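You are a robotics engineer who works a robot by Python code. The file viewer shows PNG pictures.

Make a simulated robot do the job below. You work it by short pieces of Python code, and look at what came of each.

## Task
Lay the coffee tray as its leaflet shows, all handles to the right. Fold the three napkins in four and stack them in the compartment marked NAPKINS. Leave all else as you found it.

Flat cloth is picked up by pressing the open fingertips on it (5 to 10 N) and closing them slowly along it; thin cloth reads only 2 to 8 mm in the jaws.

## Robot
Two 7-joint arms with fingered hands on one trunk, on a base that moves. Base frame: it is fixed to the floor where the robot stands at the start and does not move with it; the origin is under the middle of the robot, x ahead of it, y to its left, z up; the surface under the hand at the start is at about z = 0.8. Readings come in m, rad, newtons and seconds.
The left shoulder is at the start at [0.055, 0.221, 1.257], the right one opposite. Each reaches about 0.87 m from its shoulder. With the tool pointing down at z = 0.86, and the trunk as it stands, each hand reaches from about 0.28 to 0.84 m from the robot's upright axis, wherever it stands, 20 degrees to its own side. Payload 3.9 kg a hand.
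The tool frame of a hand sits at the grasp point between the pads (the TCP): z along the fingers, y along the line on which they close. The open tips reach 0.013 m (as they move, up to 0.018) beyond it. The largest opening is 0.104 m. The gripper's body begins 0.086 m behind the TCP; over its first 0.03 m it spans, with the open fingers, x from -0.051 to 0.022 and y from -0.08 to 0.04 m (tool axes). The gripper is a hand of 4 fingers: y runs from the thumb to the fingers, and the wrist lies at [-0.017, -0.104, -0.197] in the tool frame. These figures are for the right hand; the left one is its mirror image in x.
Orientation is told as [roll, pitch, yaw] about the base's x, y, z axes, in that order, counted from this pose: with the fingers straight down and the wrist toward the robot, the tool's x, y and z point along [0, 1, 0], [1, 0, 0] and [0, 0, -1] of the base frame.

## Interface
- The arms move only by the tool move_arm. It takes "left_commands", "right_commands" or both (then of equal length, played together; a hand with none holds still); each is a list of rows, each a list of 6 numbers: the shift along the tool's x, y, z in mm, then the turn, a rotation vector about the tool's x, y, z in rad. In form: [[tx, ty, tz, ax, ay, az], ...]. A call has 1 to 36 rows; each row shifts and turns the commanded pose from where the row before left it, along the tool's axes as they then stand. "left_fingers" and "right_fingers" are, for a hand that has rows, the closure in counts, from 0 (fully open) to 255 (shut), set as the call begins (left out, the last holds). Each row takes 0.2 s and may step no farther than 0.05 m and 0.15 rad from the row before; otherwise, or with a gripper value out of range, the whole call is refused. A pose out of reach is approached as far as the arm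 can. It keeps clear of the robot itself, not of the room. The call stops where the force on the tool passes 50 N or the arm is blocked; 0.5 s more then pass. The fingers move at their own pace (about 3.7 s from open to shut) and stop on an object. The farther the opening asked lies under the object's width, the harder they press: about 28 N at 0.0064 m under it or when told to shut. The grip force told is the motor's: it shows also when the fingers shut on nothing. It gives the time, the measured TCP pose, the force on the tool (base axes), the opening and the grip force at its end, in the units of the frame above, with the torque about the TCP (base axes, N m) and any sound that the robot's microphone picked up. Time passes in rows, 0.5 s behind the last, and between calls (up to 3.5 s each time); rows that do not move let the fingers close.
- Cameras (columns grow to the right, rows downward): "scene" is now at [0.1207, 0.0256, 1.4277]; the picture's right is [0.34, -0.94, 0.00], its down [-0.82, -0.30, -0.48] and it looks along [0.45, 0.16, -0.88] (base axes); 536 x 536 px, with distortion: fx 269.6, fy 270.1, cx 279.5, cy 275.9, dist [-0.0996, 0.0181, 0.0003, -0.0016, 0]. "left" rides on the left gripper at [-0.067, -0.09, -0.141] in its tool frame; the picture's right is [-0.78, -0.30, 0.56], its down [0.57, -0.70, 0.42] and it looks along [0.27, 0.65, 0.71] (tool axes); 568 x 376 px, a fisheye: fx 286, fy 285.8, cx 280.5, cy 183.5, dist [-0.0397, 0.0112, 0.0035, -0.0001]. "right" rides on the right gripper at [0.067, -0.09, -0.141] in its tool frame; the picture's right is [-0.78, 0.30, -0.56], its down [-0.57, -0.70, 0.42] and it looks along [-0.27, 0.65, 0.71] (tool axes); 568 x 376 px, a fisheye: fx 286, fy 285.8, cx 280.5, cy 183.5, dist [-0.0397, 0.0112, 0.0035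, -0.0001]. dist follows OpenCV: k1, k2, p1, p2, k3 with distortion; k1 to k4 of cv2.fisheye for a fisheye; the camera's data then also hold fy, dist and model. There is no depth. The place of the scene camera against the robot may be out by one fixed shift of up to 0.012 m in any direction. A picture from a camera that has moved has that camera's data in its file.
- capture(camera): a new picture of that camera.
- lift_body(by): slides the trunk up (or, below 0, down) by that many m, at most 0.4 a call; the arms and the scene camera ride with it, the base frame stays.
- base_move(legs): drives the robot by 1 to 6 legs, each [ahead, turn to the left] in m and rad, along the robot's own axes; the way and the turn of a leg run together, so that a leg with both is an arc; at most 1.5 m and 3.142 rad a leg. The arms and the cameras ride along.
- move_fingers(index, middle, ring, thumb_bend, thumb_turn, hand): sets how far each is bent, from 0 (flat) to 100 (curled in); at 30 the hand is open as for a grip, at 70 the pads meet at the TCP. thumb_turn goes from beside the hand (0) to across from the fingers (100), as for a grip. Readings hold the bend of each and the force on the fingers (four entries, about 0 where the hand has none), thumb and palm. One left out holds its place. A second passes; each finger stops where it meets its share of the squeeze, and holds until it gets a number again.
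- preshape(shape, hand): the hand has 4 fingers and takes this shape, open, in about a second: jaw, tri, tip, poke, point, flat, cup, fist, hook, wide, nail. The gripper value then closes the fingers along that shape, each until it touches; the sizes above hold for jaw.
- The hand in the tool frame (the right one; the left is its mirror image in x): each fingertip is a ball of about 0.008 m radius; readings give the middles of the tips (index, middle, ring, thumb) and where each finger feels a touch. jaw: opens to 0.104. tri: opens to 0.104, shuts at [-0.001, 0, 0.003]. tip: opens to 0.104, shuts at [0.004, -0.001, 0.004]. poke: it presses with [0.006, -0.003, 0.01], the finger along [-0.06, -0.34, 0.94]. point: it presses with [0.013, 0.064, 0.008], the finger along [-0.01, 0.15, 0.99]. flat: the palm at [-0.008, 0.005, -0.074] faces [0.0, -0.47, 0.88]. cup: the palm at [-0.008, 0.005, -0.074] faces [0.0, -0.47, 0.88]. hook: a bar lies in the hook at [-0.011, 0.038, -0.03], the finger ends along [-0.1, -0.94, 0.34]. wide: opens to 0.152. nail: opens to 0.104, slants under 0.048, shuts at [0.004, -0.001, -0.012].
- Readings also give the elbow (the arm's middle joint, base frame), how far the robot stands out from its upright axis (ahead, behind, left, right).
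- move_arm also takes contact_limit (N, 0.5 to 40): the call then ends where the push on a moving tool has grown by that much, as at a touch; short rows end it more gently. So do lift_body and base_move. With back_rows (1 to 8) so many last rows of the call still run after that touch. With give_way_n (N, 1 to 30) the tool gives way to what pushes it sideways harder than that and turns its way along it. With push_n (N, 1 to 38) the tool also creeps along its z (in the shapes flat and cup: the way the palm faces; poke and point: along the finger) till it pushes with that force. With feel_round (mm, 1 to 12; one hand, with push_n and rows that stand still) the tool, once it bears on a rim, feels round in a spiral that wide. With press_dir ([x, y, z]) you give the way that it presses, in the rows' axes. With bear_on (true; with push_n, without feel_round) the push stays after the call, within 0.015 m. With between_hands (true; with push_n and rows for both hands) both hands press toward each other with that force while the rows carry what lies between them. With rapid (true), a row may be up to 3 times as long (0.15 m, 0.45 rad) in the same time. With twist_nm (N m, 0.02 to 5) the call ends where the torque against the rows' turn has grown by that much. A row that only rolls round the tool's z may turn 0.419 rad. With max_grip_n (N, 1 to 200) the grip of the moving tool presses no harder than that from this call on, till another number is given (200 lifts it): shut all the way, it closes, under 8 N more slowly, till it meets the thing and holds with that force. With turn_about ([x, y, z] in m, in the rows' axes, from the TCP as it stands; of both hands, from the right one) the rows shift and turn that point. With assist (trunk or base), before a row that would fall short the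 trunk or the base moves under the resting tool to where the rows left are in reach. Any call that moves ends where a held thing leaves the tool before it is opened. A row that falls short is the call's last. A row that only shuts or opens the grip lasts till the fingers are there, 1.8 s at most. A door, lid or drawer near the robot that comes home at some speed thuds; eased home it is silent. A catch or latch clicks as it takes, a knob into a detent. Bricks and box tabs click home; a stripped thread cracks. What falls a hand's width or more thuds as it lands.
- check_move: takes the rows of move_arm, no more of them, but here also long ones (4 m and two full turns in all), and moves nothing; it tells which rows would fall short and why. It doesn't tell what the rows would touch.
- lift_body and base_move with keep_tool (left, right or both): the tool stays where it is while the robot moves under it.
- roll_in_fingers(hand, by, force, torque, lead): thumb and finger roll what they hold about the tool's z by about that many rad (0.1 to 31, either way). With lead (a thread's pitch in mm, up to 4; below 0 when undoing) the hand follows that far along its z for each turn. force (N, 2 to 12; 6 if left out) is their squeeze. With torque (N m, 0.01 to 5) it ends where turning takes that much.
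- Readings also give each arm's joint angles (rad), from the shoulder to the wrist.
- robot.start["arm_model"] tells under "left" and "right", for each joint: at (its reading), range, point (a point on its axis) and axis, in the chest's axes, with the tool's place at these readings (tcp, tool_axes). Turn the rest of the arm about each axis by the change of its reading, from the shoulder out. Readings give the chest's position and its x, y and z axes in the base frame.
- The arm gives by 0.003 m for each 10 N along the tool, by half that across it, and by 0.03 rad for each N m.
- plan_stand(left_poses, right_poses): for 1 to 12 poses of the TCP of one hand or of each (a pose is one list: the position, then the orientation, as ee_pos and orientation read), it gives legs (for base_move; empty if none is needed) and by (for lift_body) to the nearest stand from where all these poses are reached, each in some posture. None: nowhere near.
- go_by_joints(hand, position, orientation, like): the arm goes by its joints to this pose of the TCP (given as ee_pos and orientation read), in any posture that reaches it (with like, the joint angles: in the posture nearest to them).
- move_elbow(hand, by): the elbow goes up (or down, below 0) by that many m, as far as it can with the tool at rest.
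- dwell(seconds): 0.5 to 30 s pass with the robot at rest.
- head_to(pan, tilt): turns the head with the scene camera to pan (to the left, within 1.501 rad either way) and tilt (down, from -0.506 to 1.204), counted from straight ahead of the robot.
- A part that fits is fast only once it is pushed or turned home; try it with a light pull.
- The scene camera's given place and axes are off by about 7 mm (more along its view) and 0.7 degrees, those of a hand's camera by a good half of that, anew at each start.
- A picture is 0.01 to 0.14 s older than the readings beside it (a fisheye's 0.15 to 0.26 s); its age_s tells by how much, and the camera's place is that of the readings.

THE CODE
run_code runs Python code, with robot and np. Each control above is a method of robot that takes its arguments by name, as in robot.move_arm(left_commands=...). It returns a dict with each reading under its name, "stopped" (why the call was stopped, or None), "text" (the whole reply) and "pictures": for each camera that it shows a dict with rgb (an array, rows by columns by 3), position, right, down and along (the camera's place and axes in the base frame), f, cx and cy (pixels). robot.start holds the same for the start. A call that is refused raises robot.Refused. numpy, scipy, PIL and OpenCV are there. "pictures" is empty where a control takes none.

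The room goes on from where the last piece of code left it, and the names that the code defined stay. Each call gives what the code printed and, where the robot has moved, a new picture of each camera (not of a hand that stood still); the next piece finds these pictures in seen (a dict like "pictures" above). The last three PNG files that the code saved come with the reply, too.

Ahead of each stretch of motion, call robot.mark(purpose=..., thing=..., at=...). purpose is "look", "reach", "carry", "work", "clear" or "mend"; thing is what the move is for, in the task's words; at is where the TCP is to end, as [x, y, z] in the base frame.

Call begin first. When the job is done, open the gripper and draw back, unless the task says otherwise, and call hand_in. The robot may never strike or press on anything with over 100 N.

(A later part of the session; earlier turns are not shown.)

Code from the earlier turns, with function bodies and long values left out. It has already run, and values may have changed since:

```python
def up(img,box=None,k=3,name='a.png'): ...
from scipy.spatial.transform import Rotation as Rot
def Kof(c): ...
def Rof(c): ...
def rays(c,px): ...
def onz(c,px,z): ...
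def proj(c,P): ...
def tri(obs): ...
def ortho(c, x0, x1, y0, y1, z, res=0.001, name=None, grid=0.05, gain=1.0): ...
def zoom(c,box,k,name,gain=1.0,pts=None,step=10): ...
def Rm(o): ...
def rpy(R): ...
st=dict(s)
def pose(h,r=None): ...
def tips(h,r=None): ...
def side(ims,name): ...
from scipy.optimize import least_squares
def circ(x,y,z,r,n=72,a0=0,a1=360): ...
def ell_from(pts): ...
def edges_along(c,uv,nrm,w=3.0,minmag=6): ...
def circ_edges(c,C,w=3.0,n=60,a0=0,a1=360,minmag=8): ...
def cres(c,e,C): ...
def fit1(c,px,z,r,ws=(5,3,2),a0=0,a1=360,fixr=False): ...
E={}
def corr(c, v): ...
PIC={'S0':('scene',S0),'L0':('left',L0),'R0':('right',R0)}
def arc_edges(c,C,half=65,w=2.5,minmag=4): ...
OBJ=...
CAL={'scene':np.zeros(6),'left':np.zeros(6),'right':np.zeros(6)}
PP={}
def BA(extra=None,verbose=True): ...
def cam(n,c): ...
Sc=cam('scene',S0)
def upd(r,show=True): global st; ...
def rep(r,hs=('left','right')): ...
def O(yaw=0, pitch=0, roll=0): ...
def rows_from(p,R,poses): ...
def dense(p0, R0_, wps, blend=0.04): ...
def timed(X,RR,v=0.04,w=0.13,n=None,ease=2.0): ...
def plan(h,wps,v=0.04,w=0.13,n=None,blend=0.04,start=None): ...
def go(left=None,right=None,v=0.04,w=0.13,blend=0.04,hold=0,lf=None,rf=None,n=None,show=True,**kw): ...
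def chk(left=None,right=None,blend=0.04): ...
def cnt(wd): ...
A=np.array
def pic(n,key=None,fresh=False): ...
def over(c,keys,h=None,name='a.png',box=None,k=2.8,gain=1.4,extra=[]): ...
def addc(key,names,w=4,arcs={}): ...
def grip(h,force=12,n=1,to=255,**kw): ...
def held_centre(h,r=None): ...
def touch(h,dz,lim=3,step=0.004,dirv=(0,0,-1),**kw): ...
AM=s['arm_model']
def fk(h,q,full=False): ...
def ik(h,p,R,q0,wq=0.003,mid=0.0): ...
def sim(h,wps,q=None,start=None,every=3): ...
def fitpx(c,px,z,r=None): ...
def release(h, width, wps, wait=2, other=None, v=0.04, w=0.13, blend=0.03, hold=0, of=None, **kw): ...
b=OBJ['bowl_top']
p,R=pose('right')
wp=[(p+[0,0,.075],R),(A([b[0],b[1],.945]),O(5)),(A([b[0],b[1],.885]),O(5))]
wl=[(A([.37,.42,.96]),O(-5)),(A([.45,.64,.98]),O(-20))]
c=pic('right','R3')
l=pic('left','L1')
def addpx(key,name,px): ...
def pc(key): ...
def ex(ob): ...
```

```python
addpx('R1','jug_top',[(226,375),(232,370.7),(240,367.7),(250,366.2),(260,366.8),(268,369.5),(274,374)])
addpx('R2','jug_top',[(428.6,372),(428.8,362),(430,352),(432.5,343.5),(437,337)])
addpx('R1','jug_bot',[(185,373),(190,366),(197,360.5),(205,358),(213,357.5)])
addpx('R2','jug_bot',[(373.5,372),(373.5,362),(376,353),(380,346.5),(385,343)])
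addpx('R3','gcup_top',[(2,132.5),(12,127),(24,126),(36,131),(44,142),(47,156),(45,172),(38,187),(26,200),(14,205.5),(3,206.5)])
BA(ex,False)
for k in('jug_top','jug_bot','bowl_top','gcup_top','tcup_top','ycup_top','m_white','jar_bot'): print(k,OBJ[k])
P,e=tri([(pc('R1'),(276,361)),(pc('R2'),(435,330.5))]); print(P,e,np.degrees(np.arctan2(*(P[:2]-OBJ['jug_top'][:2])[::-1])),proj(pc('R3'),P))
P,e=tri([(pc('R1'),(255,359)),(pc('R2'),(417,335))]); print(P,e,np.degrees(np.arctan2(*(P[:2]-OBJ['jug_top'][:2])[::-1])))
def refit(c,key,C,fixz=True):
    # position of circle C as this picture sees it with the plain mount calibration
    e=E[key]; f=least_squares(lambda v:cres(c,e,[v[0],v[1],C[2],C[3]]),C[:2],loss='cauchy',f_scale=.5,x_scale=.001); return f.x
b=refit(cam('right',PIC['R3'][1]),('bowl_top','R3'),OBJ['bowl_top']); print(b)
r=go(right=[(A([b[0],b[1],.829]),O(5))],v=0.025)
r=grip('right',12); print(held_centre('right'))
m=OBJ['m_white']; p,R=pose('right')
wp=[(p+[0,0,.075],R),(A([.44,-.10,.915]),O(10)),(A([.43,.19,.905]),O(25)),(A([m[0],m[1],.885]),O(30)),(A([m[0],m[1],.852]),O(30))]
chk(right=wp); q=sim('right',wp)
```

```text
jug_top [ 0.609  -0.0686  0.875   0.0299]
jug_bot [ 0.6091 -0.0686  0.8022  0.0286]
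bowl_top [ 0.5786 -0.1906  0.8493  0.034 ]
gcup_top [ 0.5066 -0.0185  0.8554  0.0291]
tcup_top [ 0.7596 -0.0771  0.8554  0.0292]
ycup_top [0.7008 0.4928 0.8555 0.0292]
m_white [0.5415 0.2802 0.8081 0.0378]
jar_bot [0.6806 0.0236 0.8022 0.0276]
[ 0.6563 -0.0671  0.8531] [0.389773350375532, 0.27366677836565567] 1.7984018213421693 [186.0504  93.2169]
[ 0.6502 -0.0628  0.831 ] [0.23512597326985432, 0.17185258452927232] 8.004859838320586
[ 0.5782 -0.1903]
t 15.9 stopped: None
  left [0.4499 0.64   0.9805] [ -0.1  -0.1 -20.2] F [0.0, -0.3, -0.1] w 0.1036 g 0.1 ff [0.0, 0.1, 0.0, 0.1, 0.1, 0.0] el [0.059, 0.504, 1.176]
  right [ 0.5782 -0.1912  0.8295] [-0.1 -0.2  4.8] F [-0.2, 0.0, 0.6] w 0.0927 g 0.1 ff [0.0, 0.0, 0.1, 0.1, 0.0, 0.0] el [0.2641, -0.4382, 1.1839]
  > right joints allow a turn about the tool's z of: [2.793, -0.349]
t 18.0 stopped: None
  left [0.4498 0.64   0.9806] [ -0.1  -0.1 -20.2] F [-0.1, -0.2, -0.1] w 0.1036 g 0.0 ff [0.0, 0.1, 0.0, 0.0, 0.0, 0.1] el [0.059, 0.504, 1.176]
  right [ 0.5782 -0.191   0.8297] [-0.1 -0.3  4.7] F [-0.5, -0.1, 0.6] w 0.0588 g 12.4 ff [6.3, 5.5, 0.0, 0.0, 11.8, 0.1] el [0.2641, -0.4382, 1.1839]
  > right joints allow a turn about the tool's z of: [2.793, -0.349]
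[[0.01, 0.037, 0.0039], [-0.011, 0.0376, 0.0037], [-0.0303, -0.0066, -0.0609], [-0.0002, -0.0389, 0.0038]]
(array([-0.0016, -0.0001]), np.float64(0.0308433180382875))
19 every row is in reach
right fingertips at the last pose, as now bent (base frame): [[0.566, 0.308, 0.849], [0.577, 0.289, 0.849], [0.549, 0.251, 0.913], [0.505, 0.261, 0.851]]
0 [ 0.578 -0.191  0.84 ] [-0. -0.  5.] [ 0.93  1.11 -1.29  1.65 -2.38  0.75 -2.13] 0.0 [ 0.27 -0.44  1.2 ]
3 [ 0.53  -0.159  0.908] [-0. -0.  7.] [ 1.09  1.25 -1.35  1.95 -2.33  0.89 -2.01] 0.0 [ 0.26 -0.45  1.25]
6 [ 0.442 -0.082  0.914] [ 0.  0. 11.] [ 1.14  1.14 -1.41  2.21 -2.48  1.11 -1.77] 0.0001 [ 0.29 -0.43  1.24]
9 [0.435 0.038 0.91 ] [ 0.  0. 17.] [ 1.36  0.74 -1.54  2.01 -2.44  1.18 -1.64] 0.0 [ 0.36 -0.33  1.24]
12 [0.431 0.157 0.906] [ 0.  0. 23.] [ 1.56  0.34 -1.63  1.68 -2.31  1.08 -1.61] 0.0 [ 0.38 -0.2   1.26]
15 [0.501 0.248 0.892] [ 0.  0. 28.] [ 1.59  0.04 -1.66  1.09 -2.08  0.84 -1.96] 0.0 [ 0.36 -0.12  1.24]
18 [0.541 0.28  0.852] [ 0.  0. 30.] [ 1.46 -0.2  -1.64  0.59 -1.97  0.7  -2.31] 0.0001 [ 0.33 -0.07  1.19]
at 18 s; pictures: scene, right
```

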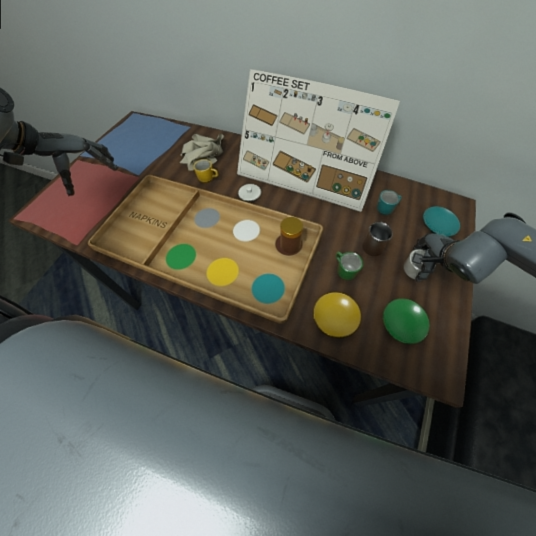

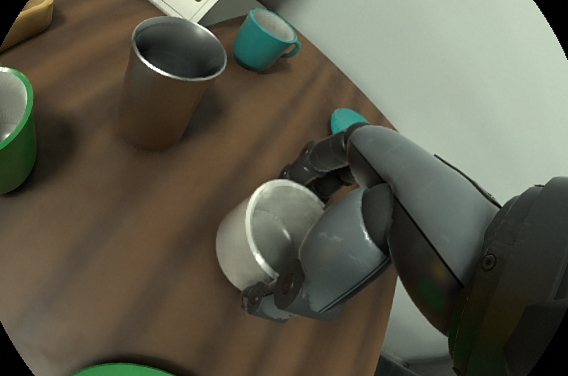

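```python
robot.mark(purpose='carry',thing='sugar bowl',at=[m[0],m[1],.836])
wp=[(p+[0,0,.115],R),(A([m[0],m[1],.95]),O(30)),(A([m[0],m[1]+.002,.85]),O(30))]
r=go(right=wp,blend=0.05,hold=1)
c=pic('right',fresh=True)
over(c,['m_white','m_grey','lid'],'right','a.png',(0,0,420,376),4)
```

```text
t 22.2 stopped: None
  left [0.4505 0.6405 0.9808] [ -0.1  -0.1 -20.2] F [0.0, 0.1, 0.0] w 0.1036 g 0.2 ff [0.0, 0.0, 0.0, 0.0, 0.0, 0.0] el [0.06, 0.504, 1.177]
  right [0.5397 0.2825 0.8507] [ 0.2  0.2 30.2] F [0.2, -0.1, -0.9] w 0.0589 g 12.0 ff [6.4, 5.6, 0.1, 0.1, 11.7, 0.0] el [0.324, -0.0779, 1.1679]
  > right joints allow a turn about the tool's z of: [0.175, -0.349]
at 22 s; pictures: scene, right, a.png
```

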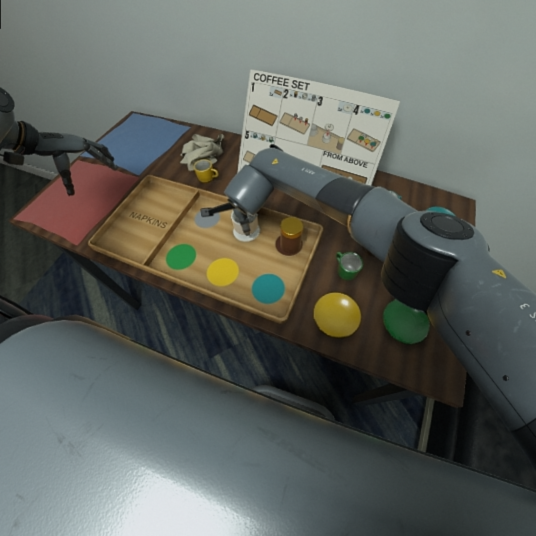

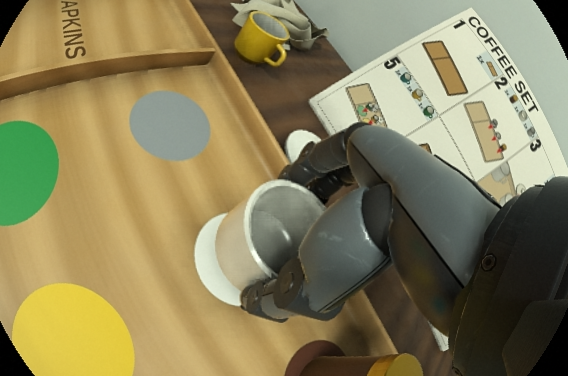

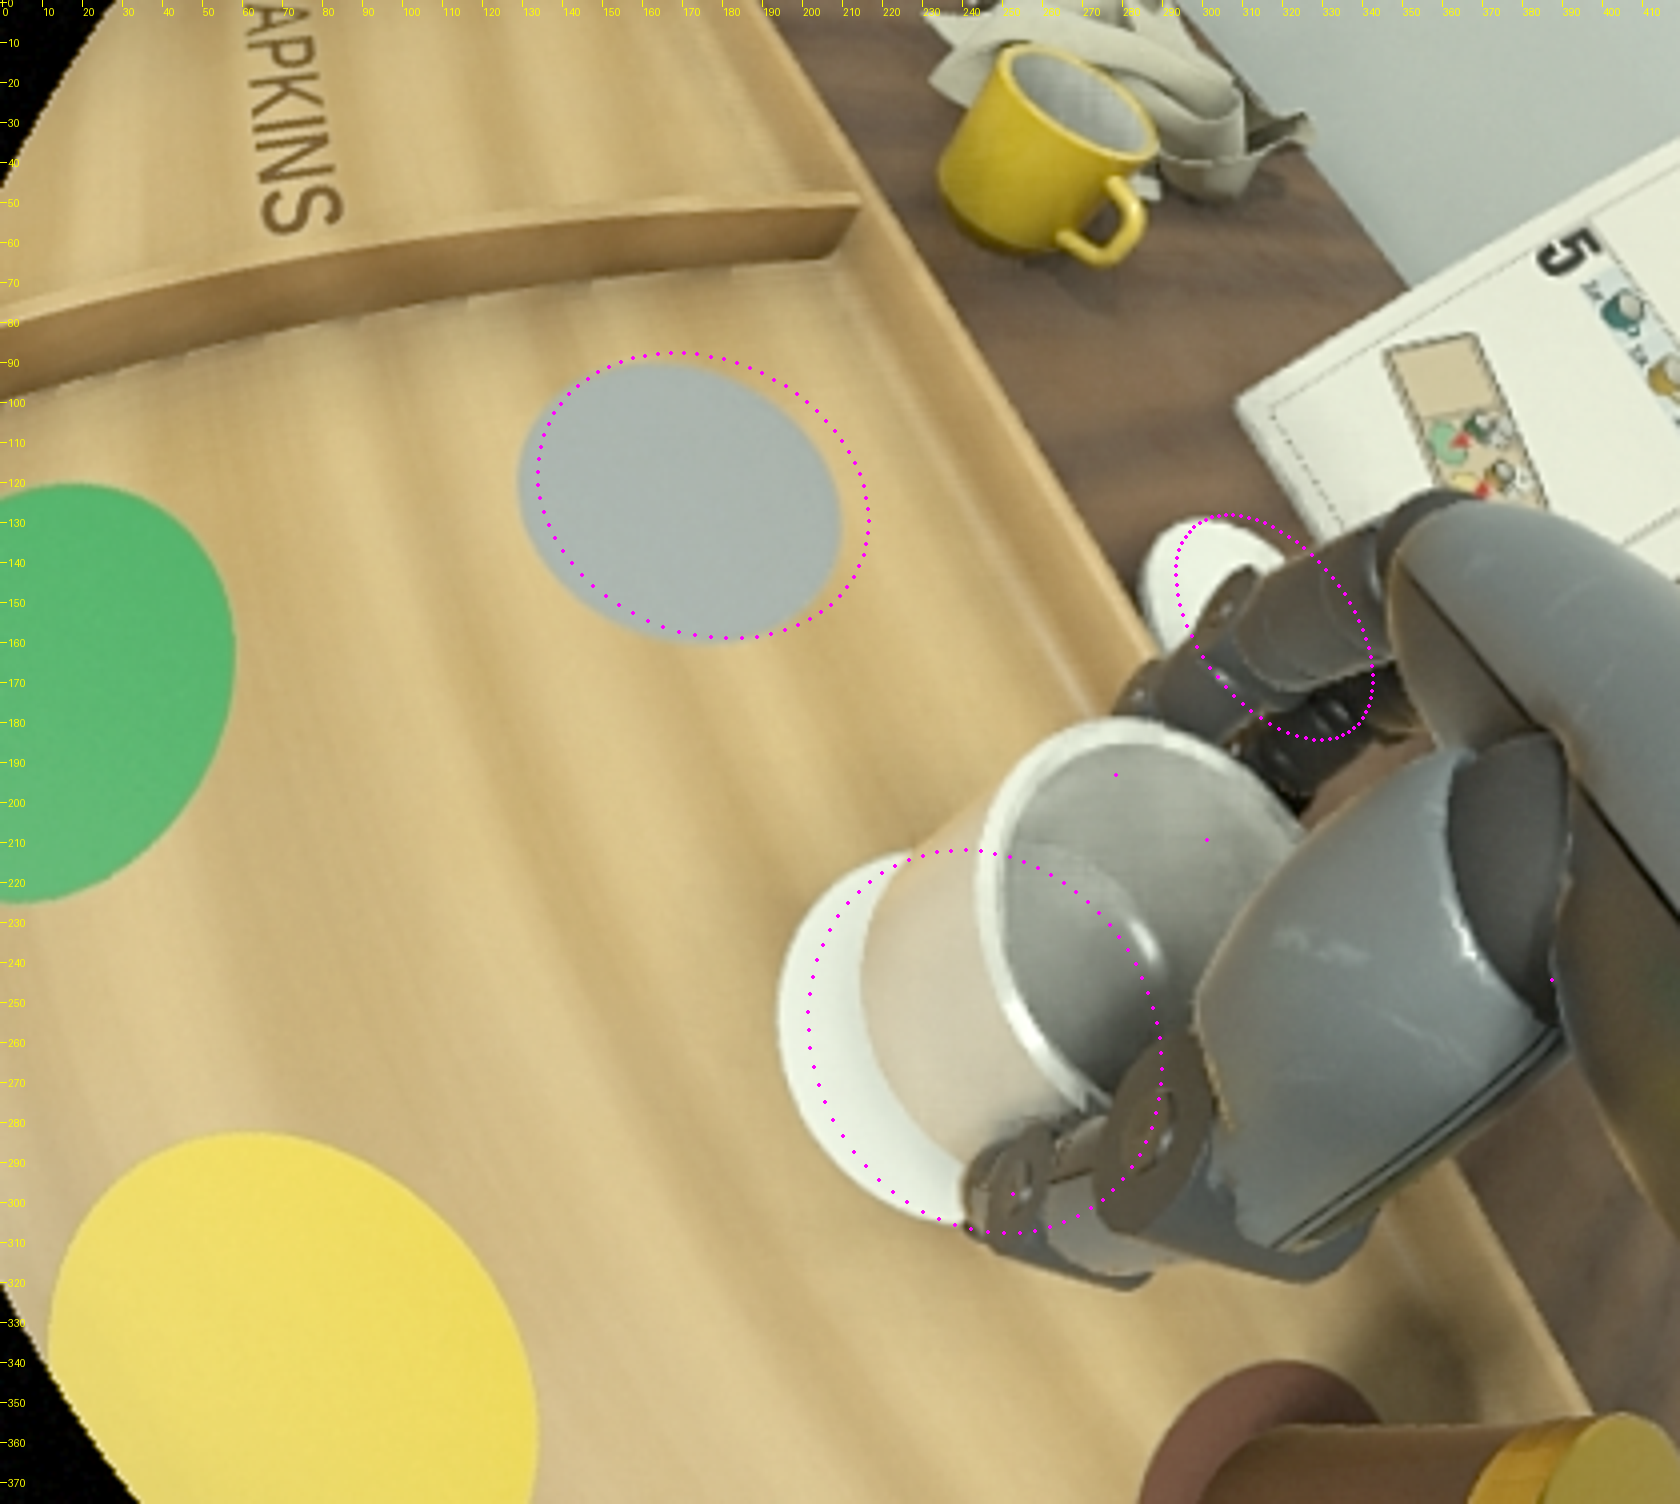

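```python
c=pic('right','R4')
def reloc(key,names,arcs={},ws=(9,4,2.5),pr=(.005,.006)):
    # pose error of this picture from known circles
    n,c=PIC[key]; v=PP.get(key,np.zeros(6))
    for w in ws:
        PP[key]=v; addc(key,names,w,arcs)
        f=least_squares(lambda v:np.r_[np.concatenate([cres(corr(c,CAL[n]+v),E[q,key],OBJ[q]) for q in names if (q,key) in E]),2*v/np.r_[[pr[0]]*3,[pr[1]]*3]],v,loss='cauchy',f_scale=1.0,x_scale=.001); v=f.x
    PP[key]=v; print(key,v,'rms',np.median(abs(f.fun))); return pc(key)
c4=reloc('R4',['m_white','m_grey','m_green','m_yellow'],arcs={'m_white':(110,240)})
rim=[(243.7,218),(245.5,204),(252,191),(263,182),(277,178.3),(292,180.5),(306,188),(319,200),(245,234),(250,250),(259,265)]
print('rim',[ (z,fitpx(c4,rim,z)) for z in (.866,.87,.874)])
bs=[(216,230),(214.3,242),(215.5,256),(220,269),(228,281),(238,290)]
print('base',[ (z,fitpx(c4,bs,z,.0318)) for z in (.819,.823,.827)],OBJ['m_white'])
def true_tcp(key,h,r=None):
    n,c=PIC[key]; a=cam(n,c); b=pc(key); p=pose(h,r)[0]
    return b['position']+Rof(b).T@Rof(a)@(p-a['position'])
print(true_tcp('R4','right'),st['right_ee_pos'])
```

```text
R4 [ 0.006  -0.0008 -0.0045 -0.0004  0.0046 -0.0015] rms 0.12501641901226457
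rim [(0.866, (array([0.5526, 0.2802, 0.0362]), np.float64(0.0003601584553984752))), (0.87, (array([0.549 , 0.2806, 0.0352]), np.float64(0.0003495586513676263))), (0.874, (array([0.5455, 0.2809, 0.0341]), np.float64(0.0003389588473984642)))]
base [(0.819, (array([0.493 , 0.2924, 0.0318]), np.float64(0.008055563517928112))), (0.823, (array([0.491 , 0.2926, 0.0318]), np.float64(0.007801524575685351))), (0.827, (array([0.4889, 0.2927, 0.0318]), np.float64(0.007550594112432807)))] [0.5415 0.2802 0.8081 0.0378]
[0.5413 0.2791 0.858 ] [0.5397, 0.2825, 0.8507]
at 22 s; pictures: none, as the robot has not moved
```

```python
def touch(h,dz,lim=2.5,step=0.003,dxy=(0,0),nxy=3,dyaw=0,**kw):
    p,R=pose(h); n=int(np.ceil(dz/step)); P=[]
    for i in range(1,n+1):
        f=min(1,i/nxy); P.append((p+[dxy[0]*f,dxy[1]*f,-dz*i/n],Rot.from_euler('z',np.radians(dyaw)*f).as_matrix()@R))
    return upd(robot.move_arm(**{h+'_commands':rows_from(p,R,P)},contact_limit=lim,**kw))
r=touch('right',0.03,2.5,0.003,(-0.0025,-0.001))
print(st['right_joint angles'],st['chest position'])
def best_ik(h,p,R,n=12,seed=0,q0=None):
    rg=A(AM[h]['range']); rs=np.random.RandomState(seed); out=[]
    for i in range(n):
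        q=rs.uniform(rg[:,0],rg[:,1])*0.7 if (q0 is None or i) else q0
        q,e=ik(h,A(p),R,q,wq=0.0,mid=0.004)
        q,e=ik(h,A(p),R,q,wq=0.001)
        if e<0.002 and not any(np.abs(q-o).max()<0.3 for o in out): out.append(q)
    return out
for h in('right','left'):
  for yaw in (-60,-30,0,30,60,90):
    print(h,yaw,'jug',[q.round(1).tolist() for q in best_ik(h,[.609,-.0686,.855],O(yaw),6)],'grey',[q.round(1).tolist() for q in best_ik(h,[.5455,.408,.86],O(yaw),6)])
```

```text
t 24.2 stopped: stopped in row 7 (right hand): the force on the tool changed by as much as was asked; the commanded pose now lies on the row's line, as far along as the tool got
  left [0.4503 0.6402 0.981 ] [ -0.1  -0.1 -20.2] F [0.1, -0.1, 0.1] w 0.1036 g 0.1 ff [0.0, 0.0, 0.0, 0.1, 0.0, 0.0] el [0.06, 0.504, 1.177]
  right [0.537  0.2816 0.8354] [ 0.3  0.2 30.2] F [0.1, -0.1, -0.6] w 0.0592 g 11.6 ff [6.4, 5.6, 0.0, 0.1, 11.7, 0.0] el [0.3188, -0.0737, 1.1611]
  > right joints allow a turn about the tool's z of: [0.0, -0.175]
  > stopped in row 7 (right hand): the force on the tool changed by as much as was asked; the commanded pose now lies on the row's line, as far along as the tool got
[1.299, -0.22, -1.37, 0.564, -2.271, 0.756, -2.382] [0.0001, 0.0004, 1.2516]
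right -60 jug [[0.7, 0.1, -0.8, 1.2, -0.1, -1.8, 1.8], [1.2, 0.5, -1.6, 1.4, 0.9, -1.6, 2.4], [0.5, -0.2, -0.1, 1.3, 2.4, 1.7, -1.9], [1.5, 0.4, -1.8, 1.0, -1.9, 1.4, -1.0]] grey []
right -30 jug [[0.9, 0.6, -1.3, 1.6, 0.4, -1.5, 1.8], [0.4, -0.1, -0.2, 1.5, 2.7, 1.5, -2.4], [1.5, 0.6, -1.8, 1.3, -2.1, 1.1, -1.3]] grey []
right 0 jug [[0.7, 0.6, -1.1, 1.7, 0.3, -1.2, 1.3], [0.3, -0.4, 0.2, 1.6, 2.8, 1.2, 3.0], [1.4, 0.7, -1.7, 1.5, -2.3, 0.8, -1.7]] grey []
right 30 jug [[0.4, 0.3, -0.2, 1.4, -2.6, 1.1, 2.9], [0.7, 0.7, -1.0, 1.7, 0.6, -0.9, 0.6], [1.4, 0.8, -1.8, 1.4, -1.8, 0.4, -2.6]] grey []
right 60 jug [[1.2, 0.8, -1.7, 1.2, -1.0, 0.5, 2.3], [0.8, 0.7, -1.0, 1.6, 1.2, -0.9, -0.3]] grey []
right 90 jug [[1.0, 0.6, -1.3, 0.9, -1.0, 1.0, 1.7], [0.9, -0.4, 1.2, 1.1, 2.8, 1.7, 1.1], [0.9, 0.6, -0.9, 1.3, 1.6, -1.1, -1.0]] grey []
left -60 jug [[1.4, 0.5, -2.0, 1.0, -0.7, 0.3, 2.4], [0.9, 0.4, -1.1, 1.4, 1.0, -0.8, -0.0]] grey [[0.6, 1.3, -1.1, 1.1, -0.7, 0.9, 1.5], [1.4, 0.1, 2.3, 1.4, 2.1, 1.6, 0.6], [0.3, 1.1, -0.3, 1.4, 1.7, -1.2, -1.1]]
left -30 jug [[0.9, 0.4, -1.2, 1.4, 0.5, -0.9, 0.8], [1.5, 0.5, -1.8, 1.2, -1.9, 0.5, -2.3]] grey [[0.7, 1.5, -1.4, 1.4, -0.6, 0.4, 1.9], [1.5, -0.0, 2.4, 1.7, 2.4, 1.4, 0.9], [1.7, 1.2, -2.6, 1.4, -2.7, -0.3, -1.7], [0.1, 1.2, -0.3, 1.7, 1.3, -0.8, -0.3]]
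left 0 jug [[1.0, 0.3, -1.3, 1.4, 0.4, -1.2, 1.4], [1.5, 0.3, -1.8, 1.1, -2.1, 0.9, -1.6]] grey [[0.2, 1.4, -0.8, 1.8, 0.7, -0.6, 0.9], [1.5, -0.2, 2.4, 1.8, 2.7, 1.1, 1.3], [1.5, -0.2, 2.2, 1.6, -0.7, -1.1, -1.5], [1.0, 1.5, -1.6, 1.5, -1.7, 0.3, -2.7]]
left 30 jug [[1.1, 0.2, -1.5, 1.2, 0.6, -1.5, 2.0], [0.6, -0.2, -0.3, 1.2, 2.6, 1.5, -2.1], [1.5, 0.1, -1.8, 0.9, -2.0, 1.2, -1.3]] grey [[0.2, 1.2, -0.7, 1.9, 0.4, -1.0, 1.4], [0.9, 1.5, -1.3, 1.7, -2.3, 0.8, -1.8]]
left 60 jug [[1.3, -0.1, -1.6, 0.8, 1.0, -1.6, 2.3], [0.9, -0.3, -0.2, 0.7, 2.5, 1.7, -1.5], [1.5, -0.1, -1.7, 0.4, -2.0, 1.5, -1.2]] grey [[0.1, 0.3, -0.0, 1.7, -0.3, -1.5, 1.1], [0.4, 1.2, -0.9, 1.8, 0.5, -1.4, 1.9], [0.2, 0.0, 0.5, 1.8, 2.7, 1.4, -2.6], [1.1, 1.3, -1.6, 1.6, -2.3, 1.1, -1.3]]
left 90 jug [] grey [[0.3, 0.0, 0.2, 1.4, -0.7, -1.7, 1.4], [0.9, 1.2, -1.3, 1.7, 0.9, -1.6, 2.4], [0.4, -0.1, 0.5, 1.7, 2.3, 1.6, -2.2], [1.3, 1.2, -1.7, 1.4, -2.0, 1.4, -0.9]]
at 24 s; pictures: scene, right
```

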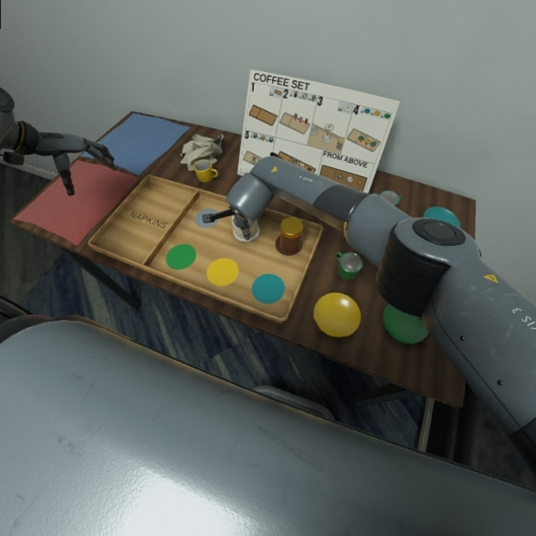

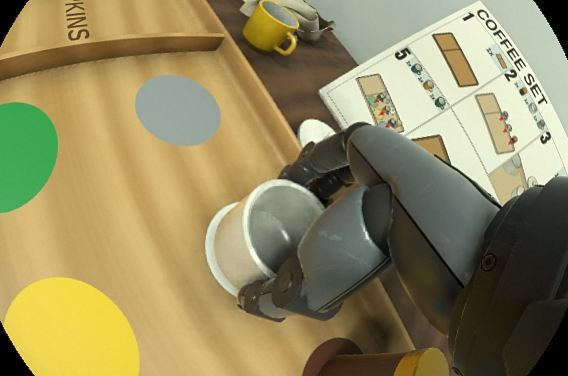

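```python
j=OBJ['jug_top']; g=OBJ['m_grey']
wl=[(A([.52,.30,.99]),O(20)),(A([j[0],j[1],.975]),O(58)),(A([j[0],j[1],.852]),O(58))]
q=sim('left',wl)
wl2=[(A([j[0],j[1],.975]),O(58)),(A([g[0],g[1],.975]),O(-39)),(A([g[0],g[1],.86]),O(-39))]
q=sim('left',wl2,q)
gc=OBJ['gcup_top']; mg=OBJ['m_green']
for y0,y1 in((22,-142),(-158,38),(122,-42),(-58,138)):
    print(y0,[q.round(1).tolist() for q in best_ik('left',[gc[0],gc[1],.84],O(y0),8)]); print(y1,[q.round(1).tolist() for q in best_ik('left',[mg[0],mg[1],.85],O(y1),8)])
```

```text
0 [0.452 0.63  0.981] [ -0.  -0. -19.] [-0.24  1.26  0.39  1.47  1.66 -1.16 -0.68] 0.0 [0.05 0.5  1.17]
3 [0.474 0.523 0.984] [-0. -0. -6.] [-0.36  1.17  0.36  1.92  1.25 -1.05 -0.03] 0.0 [0.03 0.49 1.15]
6 [0.498 0.406 0.987] [-0.  0.  7.] [-0.21  1.12  0.08  2.19  0.76 -1.18  0.65] 0.0 [0.05 0.49 1.13]
9 [0.523 0.29  0.989] [ 0.  0. 21.] [ 0.18  1.04 -0.4   2.25  0.45 -1.51  1.17] 0.0 [0.14 0.46 1.1 ]
12 [0.551 0.174 0.985] [ 0.  0. 33.] [ 0.61  0.81 -0.82  2.1   0.36 -1.81  1.57] 0.0001 [0.25 0.4  1.1 ]
15 [0.578 0.058 0.98 ] [ 0.  0. 45.] [ 1.05  0.58 -1.18  1.79  0.61 -1.91  2.03] 0.0001 [0.34 0.31 1.15]
18 [ 0.606 -0.056  0.968] [ 0.  0. 58.] [ 1.45  0.2  -1.49  1.25  1.03 -1.79  2.34] 0.0001 [0.37 0.17 1.22]
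21 [ 0.609 -0.069  0.862] [ 0.  0. 58.] [ 1.36 -0.01 -1.68  0.91  1.04 -1.57  2.34] 0.0001 [0.35 0.12 1.18]
22 [ 0.609 -0.069  0.852] [ 0.  0. 58.] [ 1.34 -0.04 -1.68  0.87  1.02 -1.55  2.33] 0.0 [0.35 0.12 1.17]
0 [ 0.609 -0.069  0.862] [-0.  0. 58.] [ 1.35 -0.01 -1.66  0.91  1.02 -1.58  2.34] 0.0 [0.35 0.12 1.17]
3 [ 0.608 -0.058  0.966] [ 0.  0. 58.] [ 1.57  0.2  -1.64  1.25  1.21 -1.68  2.39] 0.0 [0.38 0.16 1.25]
6 [0.594 0.041 0.975] [ 0.  0. 36.] [ 1.58  0.69 -1.75  1.82  1.02 -1.45  2.21] 0.0 [0.37 0.3  1.29]
9 [0.58  0.148 0.975] [ 0.  0. 14.] [ 1.38  1.15 -1.69  2.1   0.72 -1.17  1.78] 0.0 [0.3  0.42 1.29]
12 [0.566 0.256 0.975] [ 0.  0. -8.] [ 1.18  1.53 -1.58  2.15  0.77 -0.71  1.19] 0.0 [0.2  0.48 1.3 ]
15 [0.552 0.363 0.975] [  0.   0. -30.] [ 1.09  1.72 -1.44  1.99  1.65 -0.49 -0.03] 0.0002 [0.16 0.5  1.32]
18 [0.546 0.408 0.899] [  0.   0. -39.] [ 0.81  1.58 -1.23  1.72  2.04 -0.53 -0.67] 0.0 [0.17 0.5  1.27]
20 [0.546 0.408 0.86 ] [  0.   0. -39.] [ 0.68  1.49 -1.14  1.65  1.98 -0.51 -0.69] 0.0 [0.18 0.5  1.24]
22 [[0.4, 0.1, -1.0, 1.6, -0.2, -1.6, 1.4], [1.6, 0.4, -1.9, 1.5, -2.2, 1.2, -1.0]]
-142 [[0.9, 1.4, -1.5, 1.3, -1.0, 1.5, 0.5], [1.4, -0.0, 2.2, 1.2, -1.6, -1.8, 2.8], [0.7, 1.4, -1.1, 1.6, 2.0, -1.5, -2.3]]
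-158 [[1.2, 0.3, -1.6, 0.6, -0.9, 1.5, 0.8], [1.2, 0.3, -1.3, 1.0, 1.9, -1.5, -1.9]]
38 [[-0.4, 0.4, 0.0, 2.2, -0.1, -1.2, 0.8], [1.8, -0.1, 2.6, 2.1, -0.5, -0.8, -1.6], [0.0, 1.7, -0.6, 2.1, -2.6, 0.9, -1.4]]
122 [[1.4, -0.0, -1.8, 0.5, -1.4, 1.7, -0.2], [1.4, 0.1, -1.7, 1.0, 1.7, -1.7, -3.0]]
-42 [[0.0, 1.8, -1.0, 1.8, -0.1, 0.3, 1.2], [-0.4, 0.9, 0.2, 2.0, 1.3, -1.1, -0.7], [1.4, 0.0, 2.2, 1.7, -0.8, -1.7, -2.4]]
-58 [[0.4, 0.4, -0.5, 1.6, -2.4, 1.1, 2.7], [0.6, 0.7, -1.1, 1.8, 0.7, -0.9, 0.2], [1.5, 0.7, -2.0, 1.5, -1.6, 0.2, -3.0]]
138 [[0.3, -0.3, 0.7, 1.9, 2.0, 1.9, -1.7], [1.2, 1.4, -1.7, 1.6, -1.7, 1.5, -0.2], [0.3, -0.3, 0.5, 1.6, -1.0, -1.9, 1.8]]
at 24 s; pictures: none, as the robot has not moved
```

```python
p,R=pose('right')
wr=[(p+[0,0,.115],R),(A([.47,-.05,.97]),O(10)),(A([.46,-.40,.97]),O(0))]
wl=[(A([.52,.30,.99]),O(20)),(A([j[0],j[1],.975]),O(58)),(A([j[0],j[1],.915]),O(58))]
PR=plan('right',wr); PL=plan('left',wl); print(len(PR),len(PL))
def pad(h,P,before,N):
    p,R=pose(h); Q=[(p,R)]*before+P; Q+= [Q[-1]]*(N-len(Q)); return Q
def mindist(PL,PR):
    ql=A(st['left_joint angles']); qr=A(st['right_joint angles']); out=[]
    for (a,Ra),(b,Rb) in zip(PL,PR):
        ql,_=ik('left',a,Ra,ql,mid=.003); qr,_=ik('right',b,Rb,qr,mid=.003)
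        def chain(h,q):
            p,R,pts,_=fk(h,q,True); c=[pts[3],pts[4],pts[5],pts[6],p+R@[0,.04,-.06],p]
            return np.vstack([np.linspace(c[i],c[i+1],5) for i in range(len(c)-1)])
        out.append(np.linalg.norm(chain('left',ql)[:,None]-chain('right',qr)[None],axis=2).min())
    return np.round(out,2)
N=max(3+len(PR),8+len(PL))+1
QR=pad('right',PR,3,N); QL=pad('left',PL,8,N); print(N,mindist(QL,QR))
def play(QL=None,QR=None,lf=None,rf=None,check=False,**kw):
    a={}
    if QL: a['left_commands']=rows_from(*pose('left'),QL)
    if QR: a['right_commands']=rows_from(*pose('right'),QR)
    if check:
        r=robot.check_move(**{k:v[:36] for k,v in a.items()}); print(r['text']); return r
    N=len(QL or QR); i=0
    while i<N:
        b={k:v[i:i+36] for k,v in a.items()}
        if i==0:
            if lf is not None: b['left_fingers']=int(lf)
            if rf is not None: b['right_fingers']=int(rf)
        r=upd(robot.move_arm(**b,**kw)); i+=36
        if r['stopped']: break
    return r
r=play(QL,QR,check=True)
```

```text
22 22
31 [0.37 0.37 0.37 0.36 0.35 0.34 0.35 0.39 0.42 0.43 0.44 0.44 0.44 0.45 0.45 0.45 0.46 0.46 0.46 0.45 0.45 0.44 0.44 0.43 0.39 0.35 0.32 0.28 0.27 0.27 0.27]
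every row is in reach
left fingertips at the last pose, as now bent (base frame): [[0.651, -0.025, 0.912], [0.632, -0.012, 0.911], [0.611, 0.0, 0.915], [0.577, -0.12, 0.914]]
right fingertips at the last pose, as now bent (base frame): [[0.499, -0.391, 0.966], [0.497, -0.412, 0.966], [0.457, -0.431, 1.035], [0.422, -0.4, 0.967]]
at 24 s; pictures: scene
```

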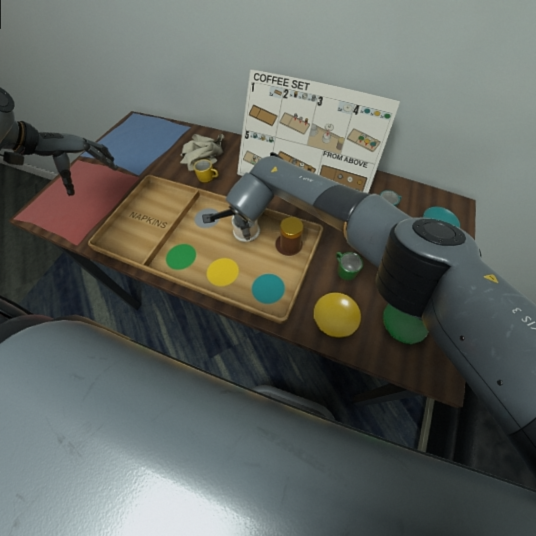

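```python
robot.mark(purpose='reach',thing='milk jug',at=[j[0],j[1],.853])
r=upd(robot.preshape(shape='tri',hand='left'),False)
r=play(QL,QR,lf=cnt(.088),rf=cnt(.095))
print(r['left_fingertips'],r['left_joint angles'])
```

```text
t 32.8 stopped: None
  left [ 0.6096 -0.0695  0.9147] [-0.1 -0.2 58. ] F [0.0, 0.3, 0.2] w 0.0877 g 0.1 ff [0.0, 0.0, 0.0, 0.1, 0.0, 0.1] el [0.3459, 0.1411, 1.1541]
  right [ 0.4611 -0.401   0.9698] [-0.1 -0.2  0.1] F [0.3, 0.1, 0.4] w 0.0921 g 0.0 ff [0.0, 0.0, 0.0, 0.0, 0.0, 0.1] el [0.0792, -0.4962, 1.3522]
  > left joints allow a turn about the tool's z of: [2.967, -0.349]
  > right joints allow a turn about the tool's z of: [0.0, 0.0]
[[-0.0117, 0.051, 0.0039], [0.0119, 0.0521, 0.0038], [0.0305, -0.007, -0.0539], [0.0002, -0.0535, 0.0029]] [1.232, 0.019, -1.326, 1.007, 0.705, -1.791, 2.224]
at 33 s; pictures: scene, right, left
```

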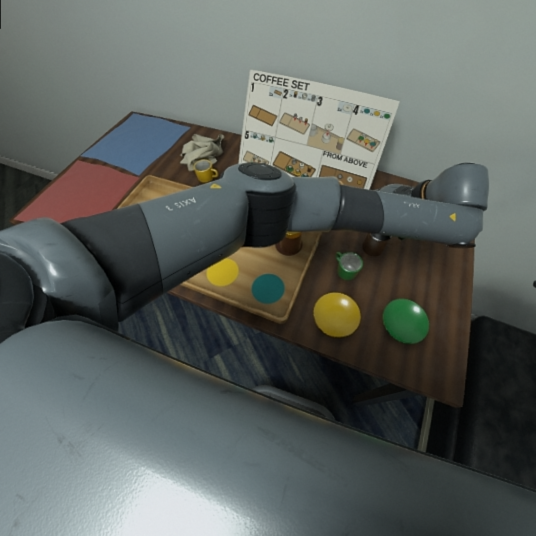

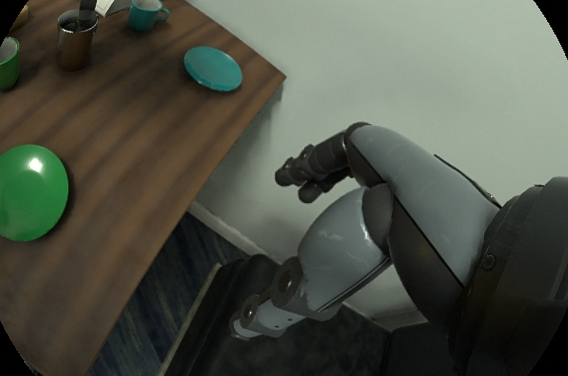

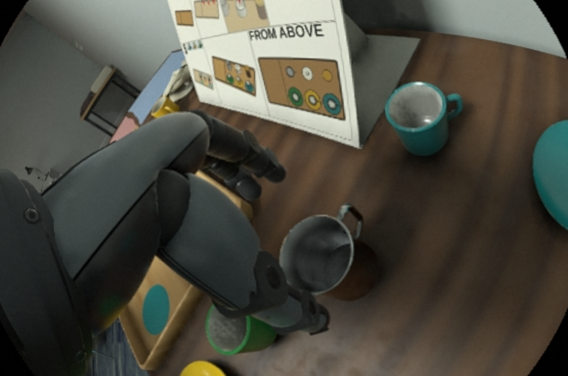

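```python
l=pic('left','L2'); c=pic('right','R5'); print(st['right_joint angles'])
over(l,['jug_top','jug_bot','tcup_top','gcup_top'],'left','a.png',(190,60,480,370),5,1.8)
over(c,['s_teal','s_green','tcup_top'],None,'b.png',(0,0,290,260),5.5,1.6)
```

```text
[1.119, 2.007, -1.611, 2.004, -1.67, 0.398, -2.756]
at 33 s; pictures: a.png, b.png
```

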